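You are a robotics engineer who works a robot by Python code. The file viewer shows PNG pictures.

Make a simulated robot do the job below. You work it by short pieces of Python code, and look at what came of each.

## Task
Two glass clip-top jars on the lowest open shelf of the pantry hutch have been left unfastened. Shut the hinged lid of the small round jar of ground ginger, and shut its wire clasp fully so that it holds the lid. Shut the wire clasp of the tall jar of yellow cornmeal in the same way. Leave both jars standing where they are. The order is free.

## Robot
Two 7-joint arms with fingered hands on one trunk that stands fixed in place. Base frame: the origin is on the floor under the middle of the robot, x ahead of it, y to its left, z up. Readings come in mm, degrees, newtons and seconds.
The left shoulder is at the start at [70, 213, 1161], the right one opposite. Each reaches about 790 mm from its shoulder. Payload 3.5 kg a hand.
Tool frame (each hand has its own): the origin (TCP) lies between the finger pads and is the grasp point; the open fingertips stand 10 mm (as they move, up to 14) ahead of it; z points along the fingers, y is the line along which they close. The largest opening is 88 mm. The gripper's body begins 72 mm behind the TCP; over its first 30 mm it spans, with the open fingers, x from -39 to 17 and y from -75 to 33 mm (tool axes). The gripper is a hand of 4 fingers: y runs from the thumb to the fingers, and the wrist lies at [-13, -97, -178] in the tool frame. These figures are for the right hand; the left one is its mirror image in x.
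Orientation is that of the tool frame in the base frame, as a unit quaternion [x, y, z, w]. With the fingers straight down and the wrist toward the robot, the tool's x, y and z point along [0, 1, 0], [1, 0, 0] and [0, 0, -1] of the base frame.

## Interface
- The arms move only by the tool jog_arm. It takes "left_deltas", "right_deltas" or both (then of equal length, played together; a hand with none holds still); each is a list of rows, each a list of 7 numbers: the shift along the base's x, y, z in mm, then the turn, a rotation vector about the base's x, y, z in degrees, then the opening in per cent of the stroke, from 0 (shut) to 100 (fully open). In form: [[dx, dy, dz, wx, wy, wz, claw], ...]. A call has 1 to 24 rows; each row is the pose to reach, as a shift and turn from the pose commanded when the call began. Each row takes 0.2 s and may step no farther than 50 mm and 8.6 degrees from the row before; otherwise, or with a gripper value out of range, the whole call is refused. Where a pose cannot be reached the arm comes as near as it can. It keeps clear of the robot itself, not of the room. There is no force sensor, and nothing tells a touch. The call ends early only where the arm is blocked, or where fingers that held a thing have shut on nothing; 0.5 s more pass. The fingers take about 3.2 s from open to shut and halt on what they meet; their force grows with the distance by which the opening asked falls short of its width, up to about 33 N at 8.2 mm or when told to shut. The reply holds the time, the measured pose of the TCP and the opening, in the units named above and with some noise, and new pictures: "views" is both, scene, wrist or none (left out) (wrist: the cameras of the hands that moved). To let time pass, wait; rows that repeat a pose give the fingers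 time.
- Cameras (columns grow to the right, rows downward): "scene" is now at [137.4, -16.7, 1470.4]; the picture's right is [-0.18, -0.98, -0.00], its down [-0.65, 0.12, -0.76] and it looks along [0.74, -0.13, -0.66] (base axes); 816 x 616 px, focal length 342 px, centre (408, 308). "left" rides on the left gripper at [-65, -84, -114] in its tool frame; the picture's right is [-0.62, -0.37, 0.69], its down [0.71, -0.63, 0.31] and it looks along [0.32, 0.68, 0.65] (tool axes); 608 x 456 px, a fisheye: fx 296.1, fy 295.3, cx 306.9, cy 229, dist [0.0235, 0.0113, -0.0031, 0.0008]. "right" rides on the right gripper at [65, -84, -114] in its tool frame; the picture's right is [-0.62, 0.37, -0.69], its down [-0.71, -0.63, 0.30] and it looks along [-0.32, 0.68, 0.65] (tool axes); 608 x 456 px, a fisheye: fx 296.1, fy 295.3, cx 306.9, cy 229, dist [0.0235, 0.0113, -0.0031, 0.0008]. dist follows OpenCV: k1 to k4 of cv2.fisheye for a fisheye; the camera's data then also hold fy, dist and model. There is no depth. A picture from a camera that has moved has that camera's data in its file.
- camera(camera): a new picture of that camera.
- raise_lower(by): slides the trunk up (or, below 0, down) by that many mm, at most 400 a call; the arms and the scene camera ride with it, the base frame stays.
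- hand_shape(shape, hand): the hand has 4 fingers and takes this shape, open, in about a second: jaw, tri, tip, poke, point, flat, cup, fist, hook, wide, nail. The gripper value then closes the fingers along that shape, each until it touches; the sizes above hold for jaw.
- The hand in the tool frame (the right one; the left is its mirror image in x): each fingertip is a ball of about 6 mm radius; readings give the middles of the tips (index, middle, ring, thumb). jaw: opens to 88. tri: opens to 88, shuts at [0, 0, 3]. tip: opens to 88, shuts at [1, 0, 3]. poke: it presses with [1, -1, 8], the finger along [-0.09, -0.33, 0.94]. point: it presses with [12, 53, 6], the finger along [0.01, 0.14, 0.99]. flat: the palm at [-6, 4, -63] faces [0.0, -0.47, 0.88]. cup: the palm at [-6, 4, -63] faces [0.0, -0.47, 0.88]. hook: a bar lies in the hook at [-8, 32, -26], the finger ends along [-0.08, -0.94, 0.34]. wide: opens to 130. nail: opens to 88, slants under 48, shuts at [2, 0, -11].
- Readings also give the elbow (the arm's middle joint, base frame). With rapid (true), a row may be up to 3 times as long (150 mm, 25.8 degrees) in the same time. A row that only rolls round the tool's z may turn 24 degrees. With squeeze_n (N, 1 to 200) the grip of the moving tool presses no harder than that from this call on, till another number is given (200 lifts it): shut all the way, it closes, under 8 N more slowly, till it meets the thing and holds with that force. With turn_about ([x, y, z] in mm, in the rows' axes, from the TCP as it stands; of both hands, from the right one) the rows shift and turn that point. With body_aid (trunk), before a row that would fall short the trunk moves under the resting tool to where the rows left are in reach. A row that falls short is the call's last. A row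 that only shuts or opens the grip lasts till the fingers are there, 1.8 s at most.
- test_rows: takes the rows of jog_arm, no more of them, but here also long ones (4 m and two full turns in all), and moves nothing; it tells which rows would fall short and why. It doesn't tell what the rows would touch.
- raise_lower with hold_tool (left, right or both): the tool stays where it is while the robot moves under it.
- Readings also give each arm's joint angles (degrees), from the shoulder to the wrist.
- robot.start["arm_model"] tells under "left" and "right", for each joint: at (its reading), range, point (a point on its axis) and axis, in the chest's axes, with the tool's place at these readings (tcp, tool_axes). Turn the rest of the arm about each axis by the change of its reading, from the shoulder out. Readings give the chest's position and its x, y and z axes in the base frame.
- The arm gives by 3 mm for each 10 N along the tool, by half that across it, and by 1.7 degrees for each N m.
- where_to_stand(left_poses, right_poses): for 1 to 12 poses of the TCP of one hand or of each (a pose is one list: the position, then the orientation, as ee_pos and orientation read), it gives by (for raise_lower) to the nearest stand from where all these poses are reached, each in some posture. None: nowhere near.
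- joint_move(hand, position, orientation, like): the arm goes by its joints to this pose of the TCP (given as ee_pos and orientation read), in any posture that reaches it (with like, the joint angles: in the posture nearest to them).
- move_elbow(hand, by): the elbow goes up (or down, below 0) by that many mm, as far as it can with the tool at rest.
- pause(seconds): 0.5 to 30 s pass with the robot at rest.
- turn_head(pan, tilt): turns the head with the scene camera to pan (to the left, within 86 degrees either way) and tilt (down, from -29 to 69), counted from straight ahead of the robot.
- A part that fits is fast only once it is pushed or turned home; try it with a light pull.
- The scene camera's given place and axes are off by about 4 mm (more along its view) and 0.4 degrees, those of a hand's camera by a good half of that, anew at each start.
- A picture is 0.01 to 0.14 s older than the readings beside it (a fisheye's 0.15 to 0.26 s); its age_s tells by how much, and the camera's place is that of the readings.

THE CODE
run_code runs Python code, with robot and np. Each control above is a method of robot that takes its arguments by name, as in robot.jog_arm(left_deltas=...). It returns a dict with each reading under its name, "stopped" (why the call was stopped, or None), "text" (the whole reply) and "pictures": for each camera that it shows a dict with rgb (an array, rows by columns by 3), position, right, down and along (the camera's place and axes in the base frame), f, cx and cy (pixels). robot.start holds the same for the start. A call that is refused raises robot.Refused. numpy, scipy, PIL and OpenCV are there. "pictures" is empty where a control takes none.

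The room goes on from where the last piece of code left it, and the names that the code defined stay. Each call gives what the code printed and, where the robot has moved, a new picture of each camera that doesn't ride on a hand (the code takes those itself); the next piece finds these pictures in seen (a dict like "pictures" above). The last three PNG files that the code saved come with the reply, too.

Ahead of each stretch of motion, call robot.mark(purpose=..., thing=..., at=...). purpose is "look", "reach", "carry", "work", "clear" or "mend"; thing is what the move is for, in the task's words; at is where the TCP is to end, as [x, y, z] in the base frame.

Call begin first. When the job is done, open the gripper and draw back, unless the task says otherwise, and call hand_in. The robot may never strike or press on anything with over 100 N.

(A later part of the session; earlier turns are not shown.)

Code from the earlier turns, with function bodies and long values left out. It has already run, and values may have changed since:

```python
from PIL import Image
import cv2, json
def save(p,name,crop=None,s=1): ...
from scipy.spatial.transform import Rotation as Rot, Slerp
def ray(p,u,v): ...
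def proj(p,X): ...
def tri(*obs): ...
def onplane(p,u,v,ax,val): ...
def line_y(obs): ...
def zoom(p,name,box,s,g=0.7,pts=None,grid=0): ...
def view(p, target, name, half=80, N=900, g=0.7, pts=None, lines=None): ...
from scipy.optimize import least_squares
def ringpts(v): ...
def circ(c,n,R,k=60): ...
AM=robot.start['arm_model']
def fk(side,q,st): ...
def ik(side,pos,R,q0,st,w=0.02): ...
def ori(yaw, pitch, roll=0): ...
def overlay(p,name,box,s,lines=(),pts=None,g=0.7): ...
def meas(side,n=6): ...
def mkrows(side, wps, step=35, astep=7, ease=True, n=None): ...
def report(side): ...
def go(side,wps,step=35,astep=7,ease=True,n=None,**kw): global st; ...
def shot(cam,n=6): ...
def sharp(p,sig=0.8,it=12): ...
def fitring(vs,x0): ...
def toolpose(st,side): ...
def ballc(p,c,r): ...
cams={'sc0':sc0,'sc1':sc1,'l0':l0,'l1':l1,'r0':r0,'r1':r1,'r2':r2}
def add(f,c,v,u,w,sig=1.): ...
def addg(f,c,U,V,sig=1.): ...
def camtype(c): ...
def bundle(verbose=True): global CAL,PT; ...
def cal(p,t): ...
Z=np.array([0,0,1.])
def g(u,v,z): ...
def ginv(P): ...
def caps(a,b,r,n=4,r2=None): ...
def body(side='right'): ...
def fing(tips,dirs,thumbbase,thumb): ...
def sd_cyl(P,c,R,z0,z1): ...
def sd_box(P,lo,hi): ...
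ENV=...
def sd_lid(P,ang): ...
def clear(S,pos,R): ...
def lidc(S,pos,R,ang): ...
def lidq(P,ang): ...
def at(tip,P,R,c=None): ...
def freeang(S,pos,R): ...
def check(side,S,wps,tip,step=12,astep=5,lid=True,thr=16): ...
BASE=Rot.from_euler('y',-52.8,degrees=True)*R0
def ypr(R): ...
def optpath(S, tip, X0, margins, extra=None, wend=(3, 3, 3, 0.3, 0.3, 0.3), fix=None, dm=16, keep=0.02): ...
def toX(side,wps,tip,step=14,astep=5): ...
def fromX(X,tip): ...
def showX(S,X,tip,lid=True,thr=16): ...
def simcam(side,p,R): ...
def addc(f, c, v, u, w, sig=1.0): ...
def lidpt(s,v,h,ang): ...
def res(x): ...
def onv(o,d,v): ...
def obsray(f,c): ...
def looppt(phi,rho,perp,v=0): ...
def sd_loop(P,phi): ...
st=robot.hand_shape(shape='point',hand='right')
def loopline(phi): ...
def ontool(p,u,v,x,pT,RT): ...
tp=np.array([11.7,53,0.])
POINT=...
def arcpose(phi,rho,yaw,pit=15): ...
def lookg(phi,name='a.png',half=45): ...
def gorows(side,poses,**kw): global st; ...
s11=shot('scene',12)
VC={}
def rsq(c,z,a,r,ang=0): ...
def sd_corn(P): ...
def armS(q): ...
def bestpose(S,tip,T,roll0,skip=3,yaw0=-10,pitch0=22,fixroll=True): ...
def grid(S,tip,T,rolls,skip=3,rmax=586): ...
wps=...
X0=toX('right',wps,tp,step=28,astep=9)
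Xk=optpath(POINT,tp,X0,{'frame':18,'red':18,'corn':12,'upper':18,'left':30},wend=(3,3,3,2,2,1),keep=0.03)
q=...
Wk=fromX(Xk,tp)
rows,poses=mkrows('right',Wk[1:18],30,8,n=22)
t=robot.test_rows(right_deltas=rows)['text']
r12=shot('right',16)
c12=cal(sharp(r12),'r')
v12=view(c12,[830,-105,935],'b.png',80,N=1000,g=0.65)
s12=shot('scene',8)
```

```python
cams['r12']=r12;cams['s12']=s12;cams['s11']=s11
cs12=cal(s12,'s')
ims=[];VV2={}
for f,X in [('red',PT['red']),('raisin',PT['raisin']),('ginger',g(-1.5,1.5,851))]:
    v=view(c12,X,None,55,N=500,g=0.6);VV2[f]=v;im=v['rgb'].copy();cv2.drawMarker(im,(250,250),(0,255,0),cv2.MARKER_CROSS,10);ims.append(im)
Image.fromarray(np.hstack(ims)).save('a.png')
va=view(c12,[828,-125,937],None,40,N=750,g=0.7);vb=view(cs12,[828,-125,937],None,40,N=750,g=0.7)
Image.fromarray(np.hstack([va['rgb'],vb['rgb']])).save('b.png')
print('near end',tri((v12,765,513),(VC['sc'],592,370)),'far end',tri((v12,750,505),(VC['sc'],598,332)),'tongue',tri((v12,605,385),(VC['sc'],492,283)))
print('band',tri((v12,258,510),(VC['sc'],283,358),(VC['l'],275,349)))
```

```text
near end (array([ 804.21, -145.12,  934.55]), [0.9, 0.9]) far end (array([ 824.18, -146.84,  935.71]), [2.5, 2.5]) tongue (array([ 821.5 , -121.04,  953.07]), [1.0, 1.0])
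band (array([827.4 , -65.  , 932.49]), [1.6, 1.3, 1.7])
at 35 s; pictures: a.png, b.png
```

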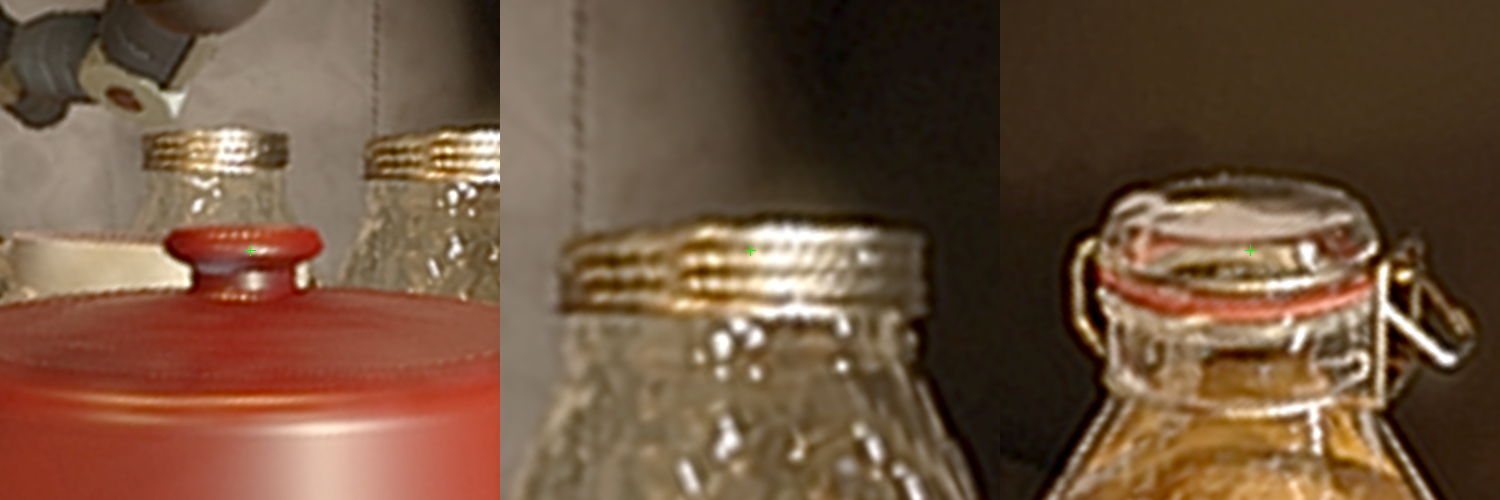

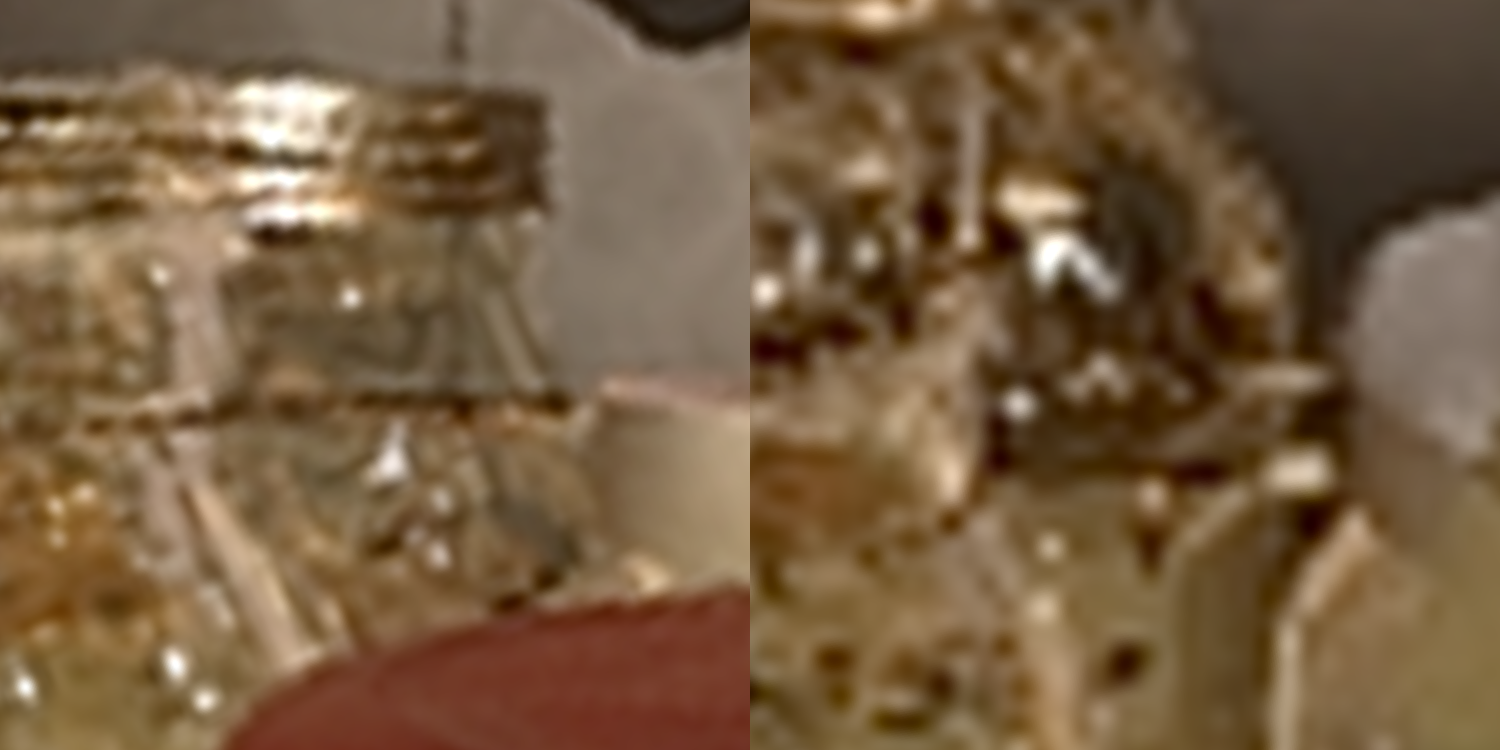

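```python
addc('red','r12',VV2['red'],244,242,0.6);addc('raisin','r12',VV2['raisin'],246,233,1)
addc('cnear','r12',va,578,408,1);addc('cnear','s12',vb,580,475,1);addc('cnear','s11',VC['sc'],588,370,1)
addc('cfar','r12',va,572,400,2);addc('cfar','s12',vb,590,380,1);addc('cfar','s11',VC['sc'],596,332,1)
addc('ctongue','r12',v12,605,386,1.5);addc('ctongue','s11',VC['sc'],492,272,1.5)
addc('cband','r12',v12,258,510,1.5);addc('cband','s11',VC['sc'],283,358,1.5);addc('cband','l1',VC['l'],275,349,1.5)
bundle()
```

```text
cost 43.86047049730803 105
{'s': array([-1.1 ,  1.31, -0.11,  0.11, -0.12,  0.1 ]), 'l': array([-0.16, -0.14, -2.18, -0.01,  0.03, -0.06]), 'r': array([-0.74,  1.96, -4.21,  0.05, -0.04,  0.28])}
cband [830.67 -64.33 931.74]
cfar [ 832.68 -148.67  933.97]
cnear [ 809.84 -144.18  933.01]
corner [ 578.66 -408.3   725.28]
ctongue [ 833.89 -121.13  952.02]
far [ 654.37 -423.18  816.3 ]
farroot [ 682.03 -411.33  823.38]
hinge [ 744.98 -373.57  845.02]
knobL [556.72 -25.76 580.56]
knobR [556.25 -85.12 581.18]
label [ 811.03 -288.26  865.63]
mouth [ 711.25 -387.68  840.37]
near [ 645.12 -399.31  817.05]
nearroot [ 674.2  -389.9   821.24]
raisin [ 842.84 -327.68  969.01]
red [ 690.52 -191.64  940.43]
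ring [ 766.69 -368.09  872.85]
tabfar [ 673.7  -409.89  809.15]
tabnear [ 668.55 -394.35  807.05]
tgfar [ 1272.68 -2931.5  -1940.05]
tgnear [ 459.1   571.06 2018.85]
tongue [ 789.74 -358.95  904.31]
at 35 s; pictures: none, as the robot has not moved
```

```python
CJ=np.array([830,-64.5])
ENV['oat']=lambda P:np.minimum(sd_cyl(P,[835,-202.5],53,725,934),sd_cyl(P,[835,-202.5],59,725,903))
ENV['red']=lambda P:np.minimum.reduce([sd_cyl(P,[691,-192],85,725,870),sd_cyl(P,[691,-192],76,725,922),sd_cyl(P,[691,-192],50,725,929),sd_cyl(P,[691,-192],18,725,946)])
ca=np.radians(-94);co=np.array([np.cos(ca),np.sin(ca),0]);cw=np.array([-np.sin(ca),np.cos(ca),0])  # outward, along hinge (away from robot)
CP=np.r_[CJ,932.]+51*co
def cpt(phi,rho,perp,w=0):
    a=np.radians(phi);return CP+co*(rho*np.cos(a)+perp*np.sin(a))+Z*(rho*np.sin(a)-perp*np.cos(a))+cw*w
def cline(phi): return [np.array([cpt(phi,0,0,12),cpt(phi,31,0,12),cpt(phi,31,0,-12),cpt(phi,0,0,-12),cpt(phi,0,0,12)]),np.array([cpt(phi,22,0,11),cpt(phi,9.7,12.7,8),cpt(phi,9.7,12.7,-8),cpt(phi,22,0,-11)])]
print(CP,cpt(0,31,0,-12),cpt(0,31,0,12))
for T in [cpt(-8,29,7,-7),cpt(30,30,7,-6),cpt(60,31,7,-5),cpt(90,33,7,-4)]:
    print(T);grid(POINT,tp,T,[-145,-130,-115,-100])
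wps=[at(tp,[735,-118,950],ori(-6,17,-105)),at(tp,[790,-127,922],ori(-7,19,-130))]
X0=toX('right',wps,tp,step=16,astep=7)
Xm=optpath(POINT,tp,X0,{'red':17,'corn':13,'upper':17,'left':30},wend=(3,3,3,2,2,1),keep=0.03)
q=np.array(st['right_joint angles']);Wm=fromX(Xm,tp)
for i,(x,(p,R,c)) in enumerate(zip(Xm,Wm)):
    q,e=ik('right',p,R,q,st);A=armS(q);cam=simcam('right',p,R)
    print(i,x.round(),{k:v for k,v in clear(POINT,p,R).items() if v<25},'arm',{k:v for k,v in clear(A,np.zeros(3),Rot.identity()).items() if v<50},q.round())
print(robot.test_rows(right_deltas=mkrows('right',Wm[1:],18,7)[0])['text'])
```

```text
[ 826.44 -115.38  932.  ] [ 812.31 -145.46  932.  ] [ 836.25 -147.14  932.  ]
[ 817.52 -142.56  921.03]
[ -10.   18. -145.] {'red': 12.1, 'upper': 19.4, 'oat': 17.9, 'corn': 12.1, 'flour': 95.1, 'left': 74.0} 568.0 [ 0.89 -0.45  0.1 ]
[ -10.   18. -130.] {'red': 15.1, 'upper': 16.9, 'oat': 17.8, 'corn': 14.4, 'flour': 103.4, 'left': 80.0} 567.0 [ 0.84 -0.53  0.02]
[ -12.   19. -115.] {'red': 9.5, 'upper': 12.4, 'oat': 18.4, 'corn': 15.3, 'flour': 111.5, 'left': 80.9} 570.0 [ 0.78 -0.62 -0.1 ]
[ -24.   18. -100.] {'red': 9.7, 'upper': 17.0, 'oat': 23.5, 'corn': 10.6, 'flour': 94.3, 'left': 53.4} 586.0 [ 0.58 -0.79 -0.2 ]
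[ 818.4  -144.37  940.94]
[  -8.   12. -145.] {'red': 19.0, 'upper': 22.4, 'oat': 16.6, 'corn': 17.4, 'flour': 103.1, 'left': 78.1} 557.0 [ 0.89 -0.41  0.2 ]
[ -10.   12. -130.] {'red': 18.5, 'upper': 19.8, 'oat': 18.7, 'corn': 18.2, 'flour': 110.3, 'left': 77.5} 559.0 [ 0.84 -0.53  0.12]
[ -22.   13. -115.] {'red': 12.7, 'upper': 15.1, 'oat': 22.1, 'corn': 13.7, 'flour': 99.5, 'left': 49.5} 581.0 [ 0.66 -0.75 -0.  ]
[ -24.   14. -100.] {'red': 11.5, 'upper': 12.2, 'oat': 23.3, 'corn': 11.5, 'flour': 101.0, 'left': 50.0} 583.0 [ 0.59 -0.79 -0.14]
[ 819.95 -136.54  955.35]
[   6.    8. -145.] {'red': 25.1, 'upper': 24.1, 'oat': 22.9, 'corn': 23.3, 'flour': 114.0, 'left': 121.8} 543.0 [ 0.94 -0.19  0.27]
[  18.    8. -130.] {'red': 22.5, 'upper': 21.0, 'oat': 22.3, 'corn': 25.9, 'flour': 135.1, 'left': 175.8} 549.0 [ 0.98 -0.08  0.18]
[  30.    9. -115.] {'red': 14.5, 'upper': 16.2, 'oat': 21.2, 'corn': 28.9, 'flour': 145.9, 'left': 226.6} 573.0 [1.   0.06 0.06]
[ -18.   11. -100.] {'red': 8.4, 'upper': 9.4, 'oat': 34.7, 'corn': 7.0, 'flour': 110.8, 'left': 56.3} 571.0 [ 0.68 -0.73 -0.09]
[ 821.96 -122.08  965.  ]
[  30.    6. -145.] {'red': 22.6, 'upper': 21.9, 'oat': 30.6, 'corn': 17.3, 'flour': 132.2, 'left': 201.8} 563.0 [0.93 0.21 0.3 ]
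[  30.    6. -130.] {'red': 26.0, 'upper': 19.3, 'oat': 33.8, 'corn': 15.9, 'flour': 136.1, 'left': 207.5} 567.0 [0.97 0.12 0.21]
[  30.    7. -115.] {'red': 15.4, 'upper': 14.5, 'oat': 32.4, 'corn': 14.9, 'flour': 135.3, 'left': 215.0} 573.0 [0.99 0.06 0.09]
[  30.    9. -100.] {'red': 5.1, 'upper': 7.6, 'oat': 31.3, 'corn': 14.2, 'flour': 135.6, 'left': 221.6} 580.0 [ 1.    0.02 -0.06]
0 [ 666. -147.  970.  -10.   16.  -66.] {} arm {'left': 27.4} [164.  -8.  13.  99.  22.   6. -52.]
1 [ 678. -144.  968.  -10.   16.  -73.] {} arm {'left': 21.8} [162. -10.  11.  96.  21.   5. -58.]
2 [ 691. -140.  965.  -10.   16.  -80.] {} arm {'left': 15.9} [160. -12.   9.  92.  20.   4. -63.]
3 [ 703. -136.  962.  -10.   16.  -86.] {} arm {'left': 9.7} [157. -14.   8.  89.  18.   3. -69.]
4 [ 716. -133.  959.  -10.   16.  -93.] {} arm {'left': 3.5} [154. -16.   5.  85.  17.   2. -74.]
5 [ 728. -131.  955.   -9.   16.  -99.] {'upper': 24.1} arm {'left': -0.2} [152. -17.   3.  81.  16.   0. -80.]
6 [ 741. -128.  951.   -9.   16. -106.] {'red': 22.9, 'upper': 24.5} arm {'upper': 40.1, 'left': 0.7} [149. -19.   1.  77.  14.  -2. -85.]
7 [ 753. -127.  945.   -9.   16. -112.] {'red': 21.0, 'upper': 22.9} arm {'upper': 30.6, 'left': -5.7} [145. -20.  -2.  72.  13.  -3. -90.]
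8 [ 766. -126.  939.   -9.   17. -118.] {'red': 19.9, 'upper': 19.4} arm {'upper': 23.0, 'left': -9.6} [142. -21.  -4.  67.  12.  -6. -95.]
9 [ 778. -126.  932.   -9.   17. -124.] {'red': 16.6, 'upper': 16.9} arm {'upper': 18.1, 'left': -8.5} [ 138.  -21.   -7.   62.   10.   -8. -100.]
10 [ 791. -126.  923.   -9.   19. -130.] {'red': 14.8, 'upper': 15.9, 'corn': 21.4} arm {'upper': 17.1, 'left': -9.2} [ 134.  -22.  -10.   57.    9.  -11. -105.]
every row is in reach
right fingertips at the last pose, as now bent (base frame): [[790.0, -125.0, 923.0], [729.0, -117.0, 971.0], [728.0, -107.0, 981.0], [757.0, -128.0, 935.0]]
at 35 s; pictures: scene
```

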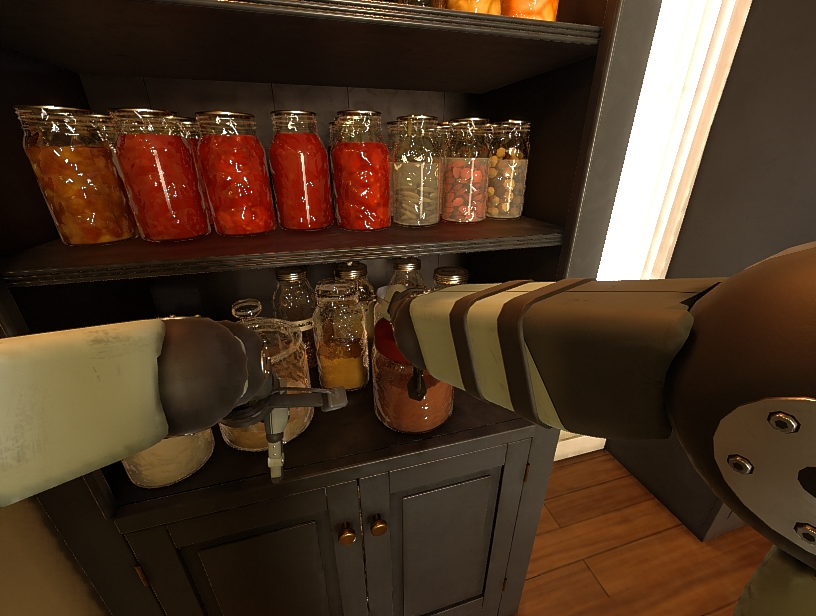

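```python
def ik2(pos,R,q0,q2):
    rg=np.array(AM['right']['range']);q0=np.clip(q0,rg[:,0]+1,rg[:,1]-1)
    def res(q):
        P,Rt=fk('right',q,st);return np.r_[P[-1]-pos,200*Rot.from_matrix(Rt@R.as_matrix().T).as_rotvec(),(q[1]-q2)*.3,0.002*(q-q0)]
    return least_squares(res,q0,bounds=(rg[:,0],rg[:,1])).x
for q2 in (-4,-8,-12,-16):
    q=np.array(st['right_joint angles']);o=[]
    for p,R,c in Wm[::2]+[at(tp,cpt(-8,29,7,-7),ori(-9,18,-130))]:
        q=ik2(p,R,q,q2);c=clear(armS(q),np.zeros(3),Rot.identity());o.append((c['left'],c['upper']))
    print(q2,o,q.round())
```

```text
-4 [(27.8, 110.8), (17.8, 85.9), (7.0, 62.0), (5.6, 40.1), (6.6, 23.0), (15.0, 17.2), (28.4, 13.4)] [ 120.   -4.   40.   35.   39.    0. -157.]
-8 [(27.4, 110.8), (16.8, 85.9), (5.3, 62.0), (3.3, 40.1), (1.7, 23.0), (7.9, 17.2), (21.1, 17.8)] [ 124.   -8.   22.   39.   31.   -7. -140.]
-12 [(26.9, 110.8), (15.9, 85.9), (4.2, 62.0), (1.8, 40.1), (-2.5, 23.0), (2.2, 17.1), (16.4, 18.2)] [ 126.  -12.    7.   42.   22.  -11. -126.]
-16 [(26.4, 110.8), (15.3, 85.9), (3.5, 62.0), (1.0, 40.1), (-5.9, 23.0), (-2.9, 17.1), (12.7, 18.2)] [ 126.  -16.   -6.   44.   13.  -14. -114.]
at 35 s; pictures: none, as the robot has not moved
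```

```python
wps=[at(tp,[730,-118,958],ori(2,15,-105)),at(tp,[792,-128,922],ori(-5,19,-131))]
X0=toX('right',wps,tp,step=16,astep=7)
Xm=optpath(POINT,tp,X0,{'red':15,'corn':13,'upper':16,'left':30,'lw':20},{'lw':lambda P:sd_box(P,[470,-55,980],[550,40,1100])},wend=(3,3,3,2,2,1),keep=0.03)
q=np.array(st['right_joint angles']);Wm=fromX(Xm,tp)
for i,(x,(p,R,c)) in enumerate(zip(Xm,Wm)):
    q=ik2(p,R,q,-9);A=armS(q)
    print(i,x.round(),{k:v for k,v in clear(POINT,p,R).items() if v<25},'arm',{k:v for k,v in clear(A,np.zeros(3),Rot.identity()).items() if v<50},q.round())
print(robot.test_rows(right_deltas=mkrows('right',Wm[1:],16,7)[0])['text'])
```

```text
0 [ 666. -147.  970.  -10.   16.  -66.] {} arm {'left': 27.4} [164.  -9.  12.  99.  22.   6. -51.]
1 [ 677. -144.  968.   -9.   16.  -71.] {} arm {'left': 28.7} [162.  -9.  11.  97.  20.   6. -57.]
2 [ 689. -142.  966.   -7.   16.  -76.] {} arm {'left': 30.2} [160.  -9.  10.  94.  18.   6. -63.]
3 [ 700. -139.  963.   -6.   16.  -81.] {} arm {'left': 31.7} [158.  -9.   9.  91.  16.   6. -69.]
4 [ 711. -136.  961.   -5.   16.  -86.] {} arm {'left': 32.5} [156.  -9.   8.  89.  14.   6. -75.]
5 [ 723. -134.  958.   -4.   16.  -91.] {'red': 23.6} arm {'left': 33.1} [154.  -9.   7.  85.  13.   6. -81.]
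6 [ 735. -133.  954.   -3.   16.  -96.] {'red': 20.9, 'upper': 24.5} arm {'upper': 47.6, 'left': 34.7} [151.  -9.   7.  82.  11.   5. -87.]
7 [ 747. -131.  950.   -2.   16. -101.] {'red': 20.4, 'upper': 24.5} arm {'upper': 38.0, 'left': 37.1} [148.  -9.   6.  78.  11.   4. -93.]
8 [ 758. -130.  945.   -2.   16. -106.] {'red': 20.0, 'upper': 22.1} arm {'upper': 29.3, 'left': 36.8} [146.  -9.   6.  74.  11.   2. -99.]
9 [ 770. -129.  939.   -2.   17. -112.] {'red': 17.7, 'upper': 19.0} arm {'upper': 22.1, 'left': 33.2} [ 142.   -9.    7.   70.   12.    0. -106.]
10 [ 782. -128.  931.   -2.   18. -119.] {'red': 14.6, 'upper': 15.8} arm {'upper': 17.1, 'left': 30.1} [ 139.   -9.    8.   64.   14.   -2. -113.]
11 [ 793. -127.  923.   -3.   19. -126.] {'red': 11.8, 'upper': 14.0, 'corn': 21.4} arm {'upper': 15.2, 'left': 27.2} [ 135.   -9.   11.   58.   17.   -5. -123.]
every row is in reach
right fingertips at the last pose, as now bent (base frame): [[792.0, -127.0, 923.0], [731.0, -126.0, 971.0], [730.0, -117.0, 982.0], [760.0, -133.0, 935.0]]
at 35 s; pictures: scene
```

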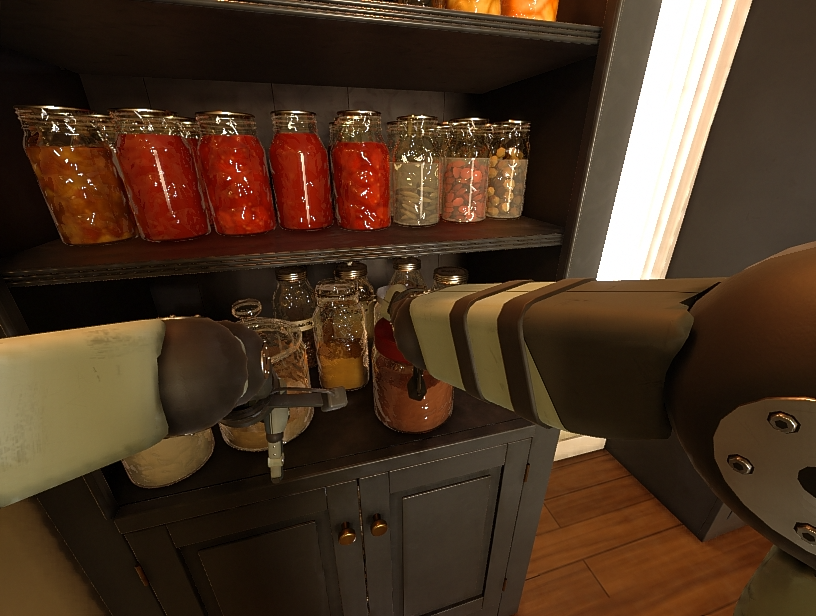

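```python
go('right',Wm[1:-1]+[at(tp,[788,-127,926],ori(-4,18,-125))],16,7);print(st['right_elbow'])
def lookc(phi,name='a.png',half=40,n=14):
    r=shot('right',n);c=cal(sharp(r,0.8,8),'r');pT,RT=toolpose(st,'right');t=RT.apply(tp)+pT
    print('tip',t,'cam',c['position'])
    a=view(c,[824,-125,940],None,half,N=750,g=0.65)
    view(c,[824,-125,940],'t.png',half,N=750,g=0.65,lines=cline(phi)+[ballc(c,t,6),circ([*CJ,932],Z,43),circ([*CJ,956],Z,44),circ([835,-202.5,934],Z,53)])
    b=np.array(Image.open('t.png'));import os;os.remove('t.png')
    Image.fromarray(np.hstack([a['rgb'],b])).save(name);return r,c,a
r13,c13,v13=lookc(0);save(r13,'b.png',s=2)
```

```text
stopped: None | pos [ 766.3 -152.9  967.6] err [ 0.23  0.51 -0.45] rot err [-0.18  0.1  -0.08] w 81.0 
 tips [[11.4, 51.3, -0.3], [-7.8, -6.4, -48.2], [-21.1, -7.9, -53.1], [14.5, 26.5, -23.2]] q [137.5, -15.3, -0.6, 62.3, 9.8, -4.7, -110.3] chest [3.5, -0.1, 880.7]
[285.0, -137.8, 1073.4]
tip [ 788.19 -126.66  925.43] cam [ 608.62 -178.84  961.56]
at 38 s; pictures: scene, a.png, b.png
```

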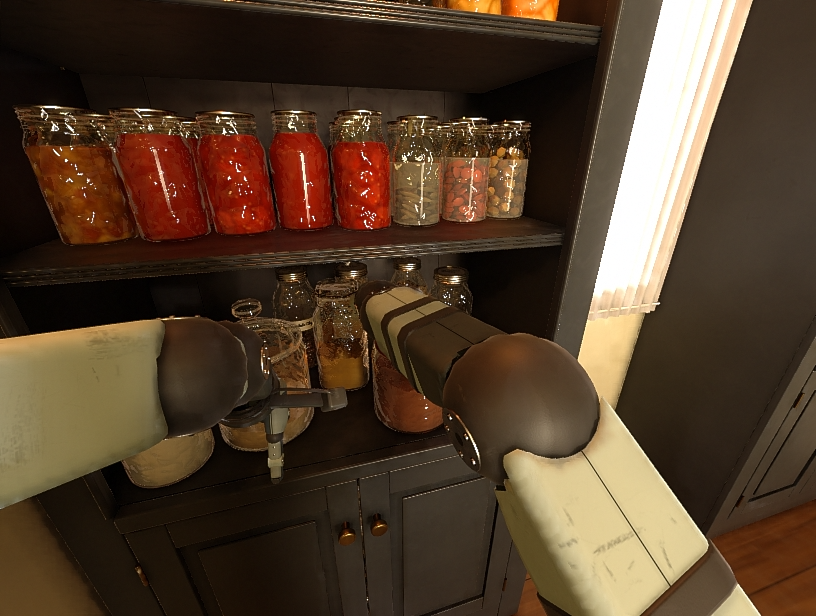

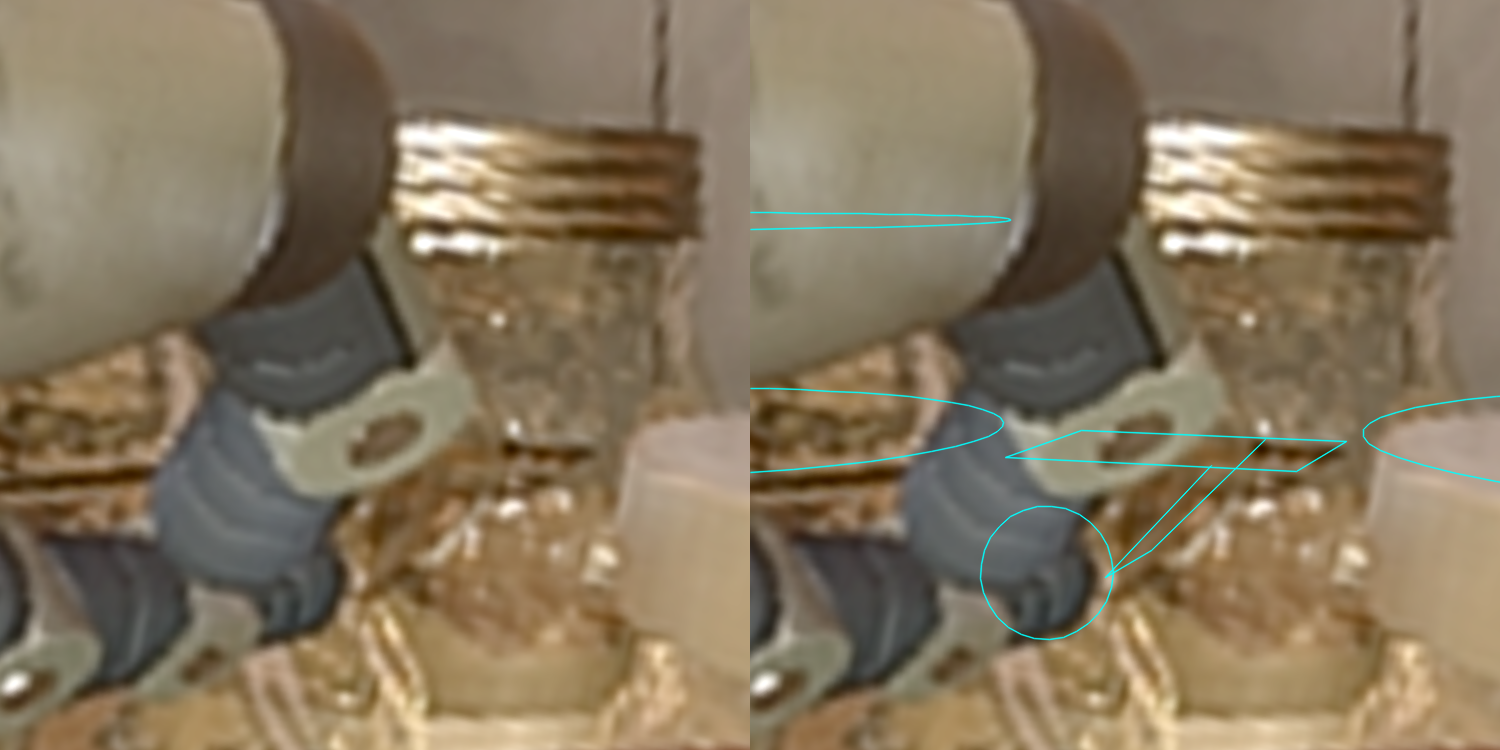

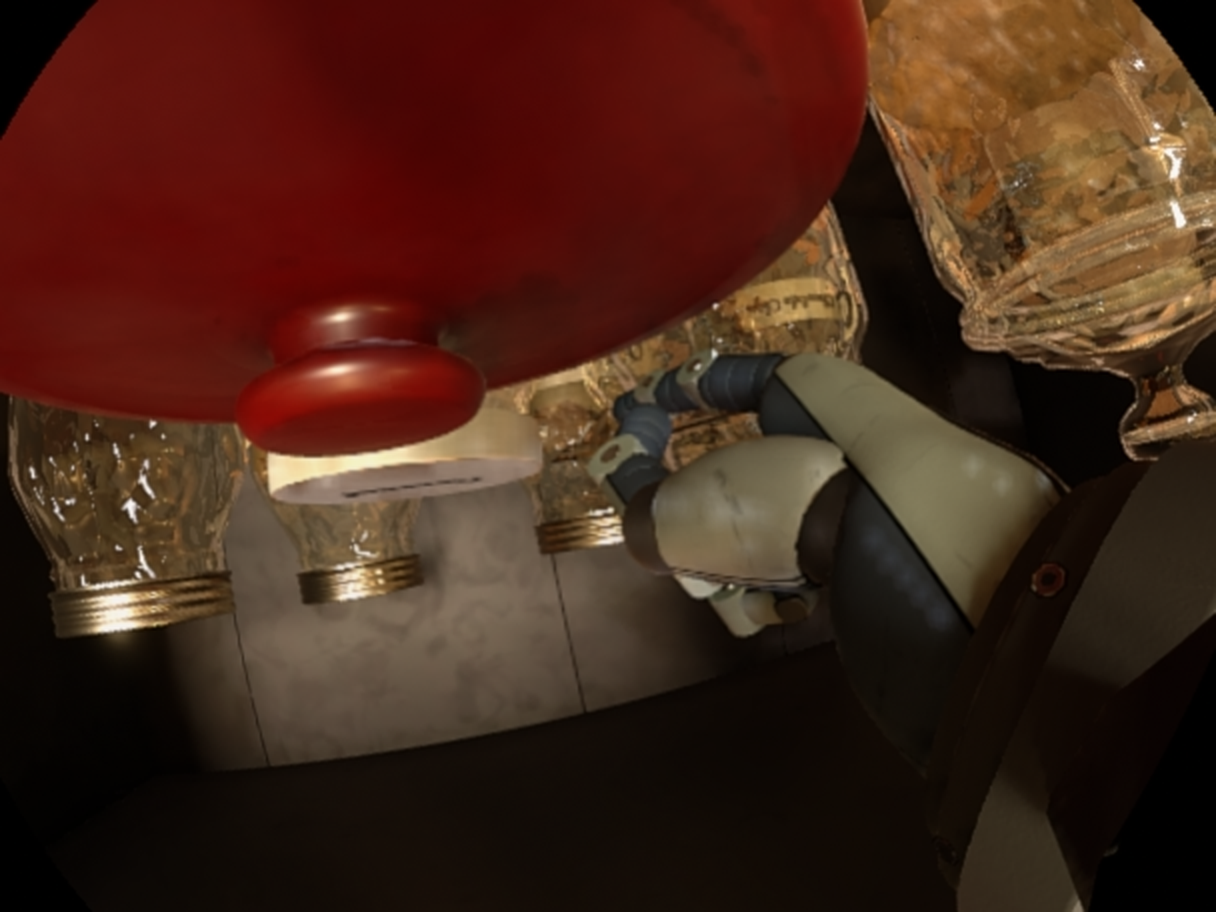

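```python
CP[2]=931
def sd_cloop(P,phi):
    q=P-CP;a=np.radians(phi);o=q@co;z=q[:,2]
    Q=np.c_[o*np.cos(a)+z*np.sin(a),q@cw,o*np.sin(a)-z*np.cos(a)]
    return np.minimum(sd_box(Q,[0,-13,-1],[32,13,1]),sd_box(Q,[8,-10,0],[14,10,13]))
path=[(0,[803,-135,919],(-6,19,-130)),(0,[817.5,-141.5,918.5],(-7,19,-133)),(5,cpt(5,28,7,-6),(-6,17,-133)),(25,cpt(25,29,7,-5),(-4,14,-133)),(45,cpt(45,29.5,7,-4),(0,11,-133)),(65,cpt(65,30,7,-3),(7,8,-133)),(78,cpt(78,31,7,-3),(11,7,-133)),(90,cpt(90,33,7,-3),(14,6,-133))]
q=np.array(st['right_joint angles'])
for phi,T,e in path:
    p,R,_=at(tp,T,ori(*e));q=ik2(p,R,q,-14 if e[0]<0 else -8);d=sd_cloop(R.apply(POINT[:,:3])+p,phi)-POINT[:,3]
    print(phi,np.round(T,1),{k:v for k,v in clear(POINT,p,R).items() if v<22},'arm',{k:v for k,v in clear(armS(q),np.zeros(3),Rot.identity()).items() if v<40},d[:3].round(1),d[3:].min().round(1),q.round())
Wp=[at(tp,T,ori(*e)) for phi,T,e in path]
print(robot.test_rows(right_deltas=mkrows('right',Wp,7,4)[0])['text'])
```

```text
0 [ 803 -135  919] {'red': 9.4, 'upper': 15.6, 'oat': 15.7, 'corn': 21.1} arm {'upper': 16.9, 'left': 15.8} [ 8.  13.1 18.8] 24.9 [ 132.  -14.    0.   53.   13.   -9. -118.]
0 [ 817.5 -141.5  918.5] {'red': 12.0, 'upper': 16.1, 'oat': 4.5, 'corn': 16.1} arm {'upper': 17.4, 'left': 19.6} [5.5 4.2 6.3] 11.5 [ 127.  -14.   -2.   45.   13.  -13. -121.]
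5 [ 818.5 -143.4  926.5] {'red': 14.3, 'upper': 15.6, 'oat': 2.4, 'corn': 18.4} arm {'upper': 16.8, 'left': 22.5} [ 0.  -0.2  2.8] 8.5 [ 128.  -14.   -3.   47.   11.  -10. -120.]
25 [ 819.4 -144.2  936.9] {'red': 18.7, 'upper': 16.5, 'oat': 1.9, 'corn': 21.7} arm {'upper': 17.7, 'left': 27.3} [ 0.  -0.8  1.4] 7.1 [ 130.  -14.   -5.   51.    8.   -5. -118.]
45 [ 820.7 -140.8  946.9] {'upper': 18.2, 'oat': 10.5} arm {'upper': 19.4} [ 0.  -1.   0.5] 6.2 [ 132.   -8.    5.   54.    9.    2. -129.]
65 [ 822.1 -134.1  955.2] {'red': 21.4, 'upper': 21.7, 'oat': 20.9, 'corn': 18.2} arm {'upper': 22.9} [ 0.  -0.8  0.3] 5.9 [ 133.   -8.   -3.   57.   -4.    7. -126.]
78 [ 822.5 -128.4  959.9] {'red': 21.7, 'upper': 20.9, 'corn': 13.1} arm {'upper': 22.2} [-0.  -0.7  0.5] 6.1 [ 132.   -8.   -8.   56.  -11.    9. -125.]
90 [ 823.  -122.1  964. ] {'red': 20.9, 'upper': 20.7, 'corn': 7.1} arm {'upper': 22.0} [ 0.1 -0.6  0.5] 6.1 [ 132.   -8.  -10.   55.  -16.   10. -124.]
every row is in reach
right fingertips at the last pose, as now bent (base frame): [[822.0, -122.0, 964.0], [754.0, -138.0, 998.0], [747.0, -130.0, 1007.0], [791.0, -137.0, 970.0]]
at 38 s; pictures: scene
```

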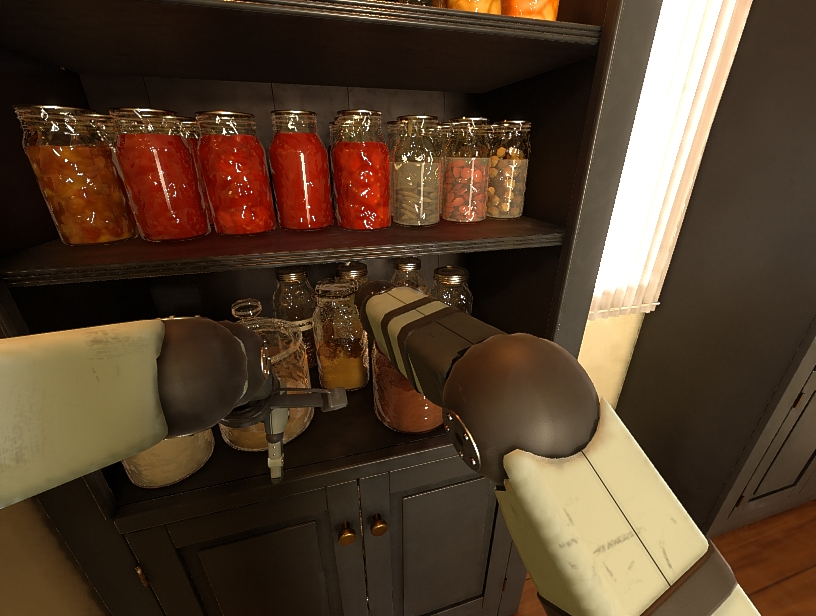

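```python
Wp[0]=at(tp,[803,-135,920.5],ori(-6,19,-130));Wp[2]=at(tp,cpt(5,27,7,-6),ori(-6,17,-133));Wp[3]=at(tp,cpt(25,28,7,-5),ori(-4,14,-133))
robot.mark(purpose='work',thing='wire clasp of the cornmeal jar',at=Wp[-1][0].round().tolist())
go('right',Wp[:5],7,4)
r14,c14,v14=lookc(45);save(r14,'b.png',s=2)
s14=shot('scene',6);view(cal(s14,'s'),[828,-100,935],'c.png',90);
```

```text
stopped: None | pos [ 796.1 -163.9  988.8] err [-0.22 -0.16 -0.89] rot err [-0.19 -0.04 -0.02] w 0.0 
 tips [[11.5, 52.3, 0.2], [-7.8, -6.4, -48.2], [-21.1, -7.9, -53.1], [14.5, 26.5, -23.2]] q [132.7, -13.5, -6.7, 56.3, 2.7, 1.9, -118.2] chest [3.3, -0.4, 881.0]
tip [ 820.47 -141.15  945.97] cam [ 643.58 -207.71  970.43]
at 40 s; pictures: scene, a.png, b.png, c.png
```

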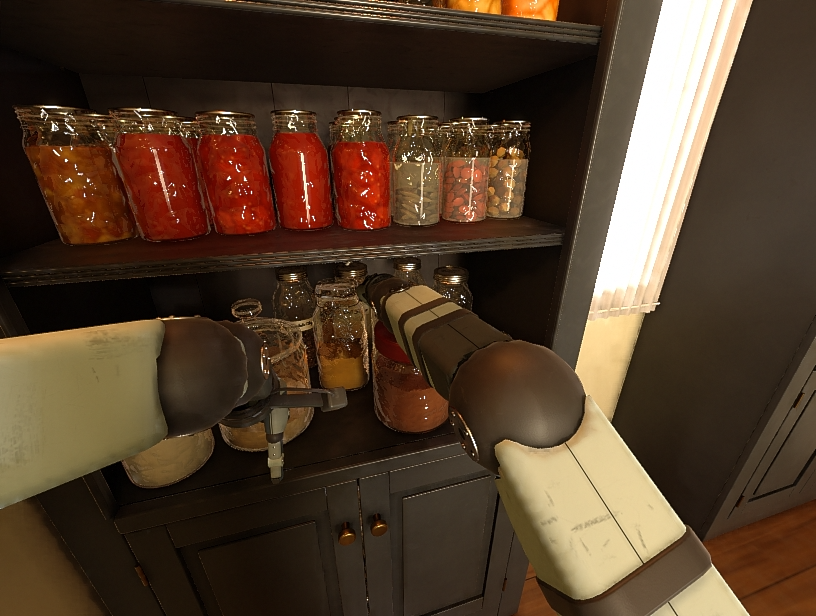

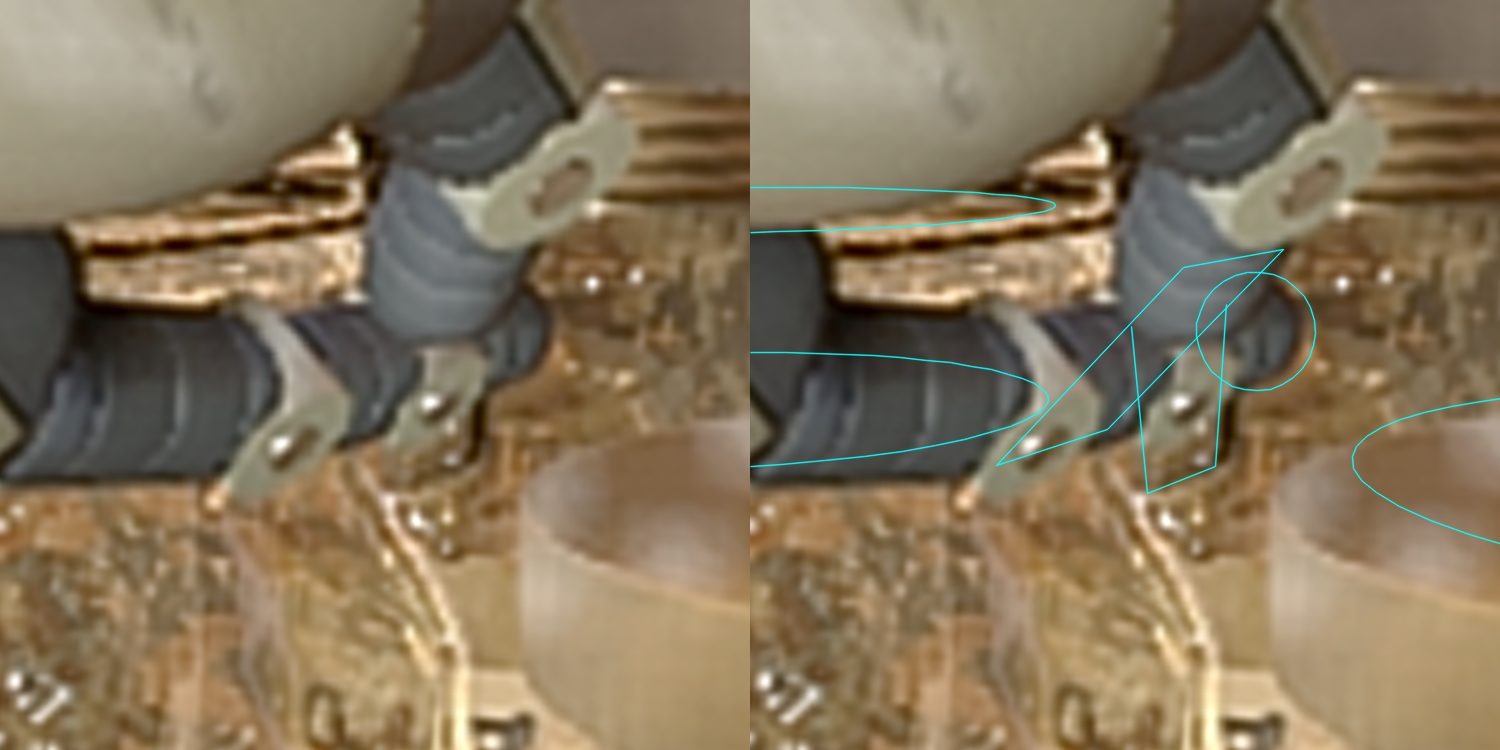

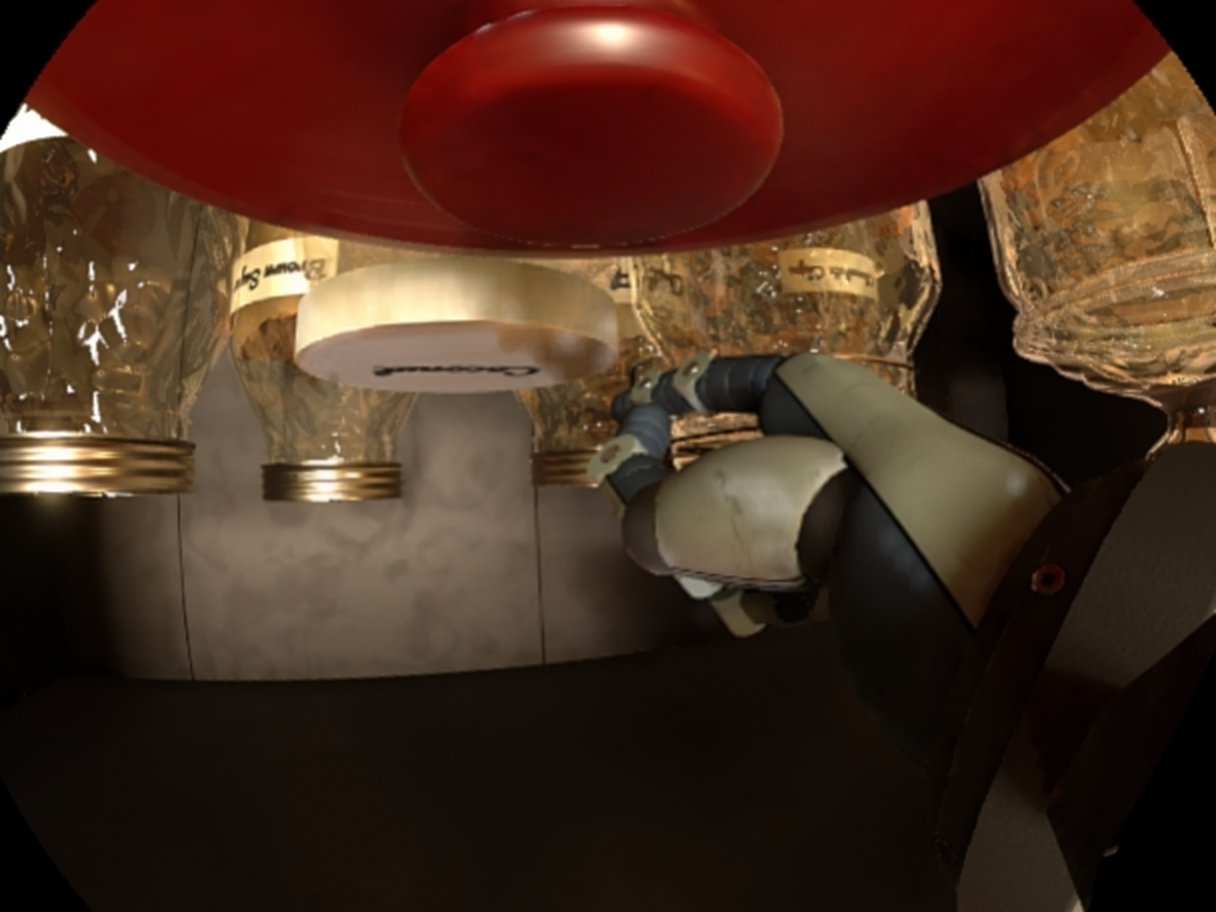

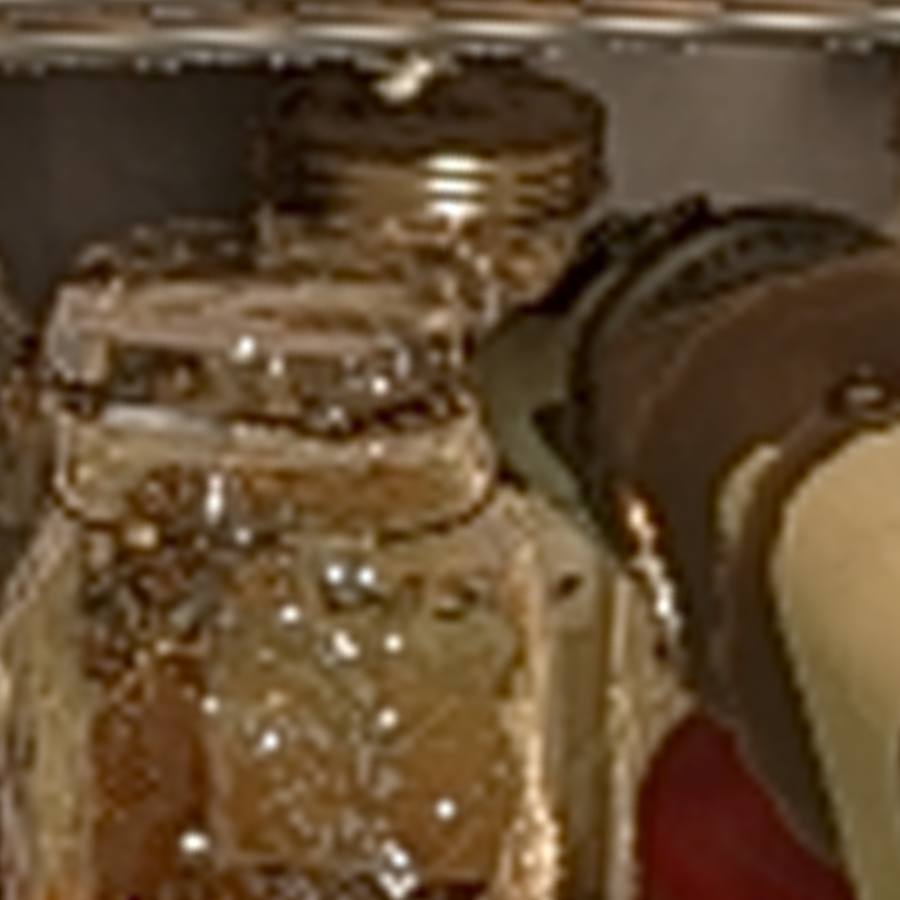

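```python
s14=shot('scene',10)
a=[view(cal(p,'s'),[828,-75,860],None,140,N=750) for p in (s12,s14)]
ims=[]
for v in a:
    im=v['rgb'].copy()
    for x in range(0,750,75): cv2.line(im,(x,0),(x,750),(0,255,255),1)
    ims.append(im)
Image.fromarray(np.hstack(ims)).save('a.png')
Lm=[circ([*CJ,931],Z,43),circ([*CJ,956],Z,44),circ([835,-202.5,934],Z,53),circ([835,-202.5,917],Z,53),circ(PT['raisin'],Z,42),circ(PT['red'],Z,17)]
overlay(c13,'b.png',(0,100,500,340),3,Lm);overlay(c14,'c.png',(0,0,500,280),3,Lm);
```

```text
at 40 s; pictures: a.png, b.png, c.png
```

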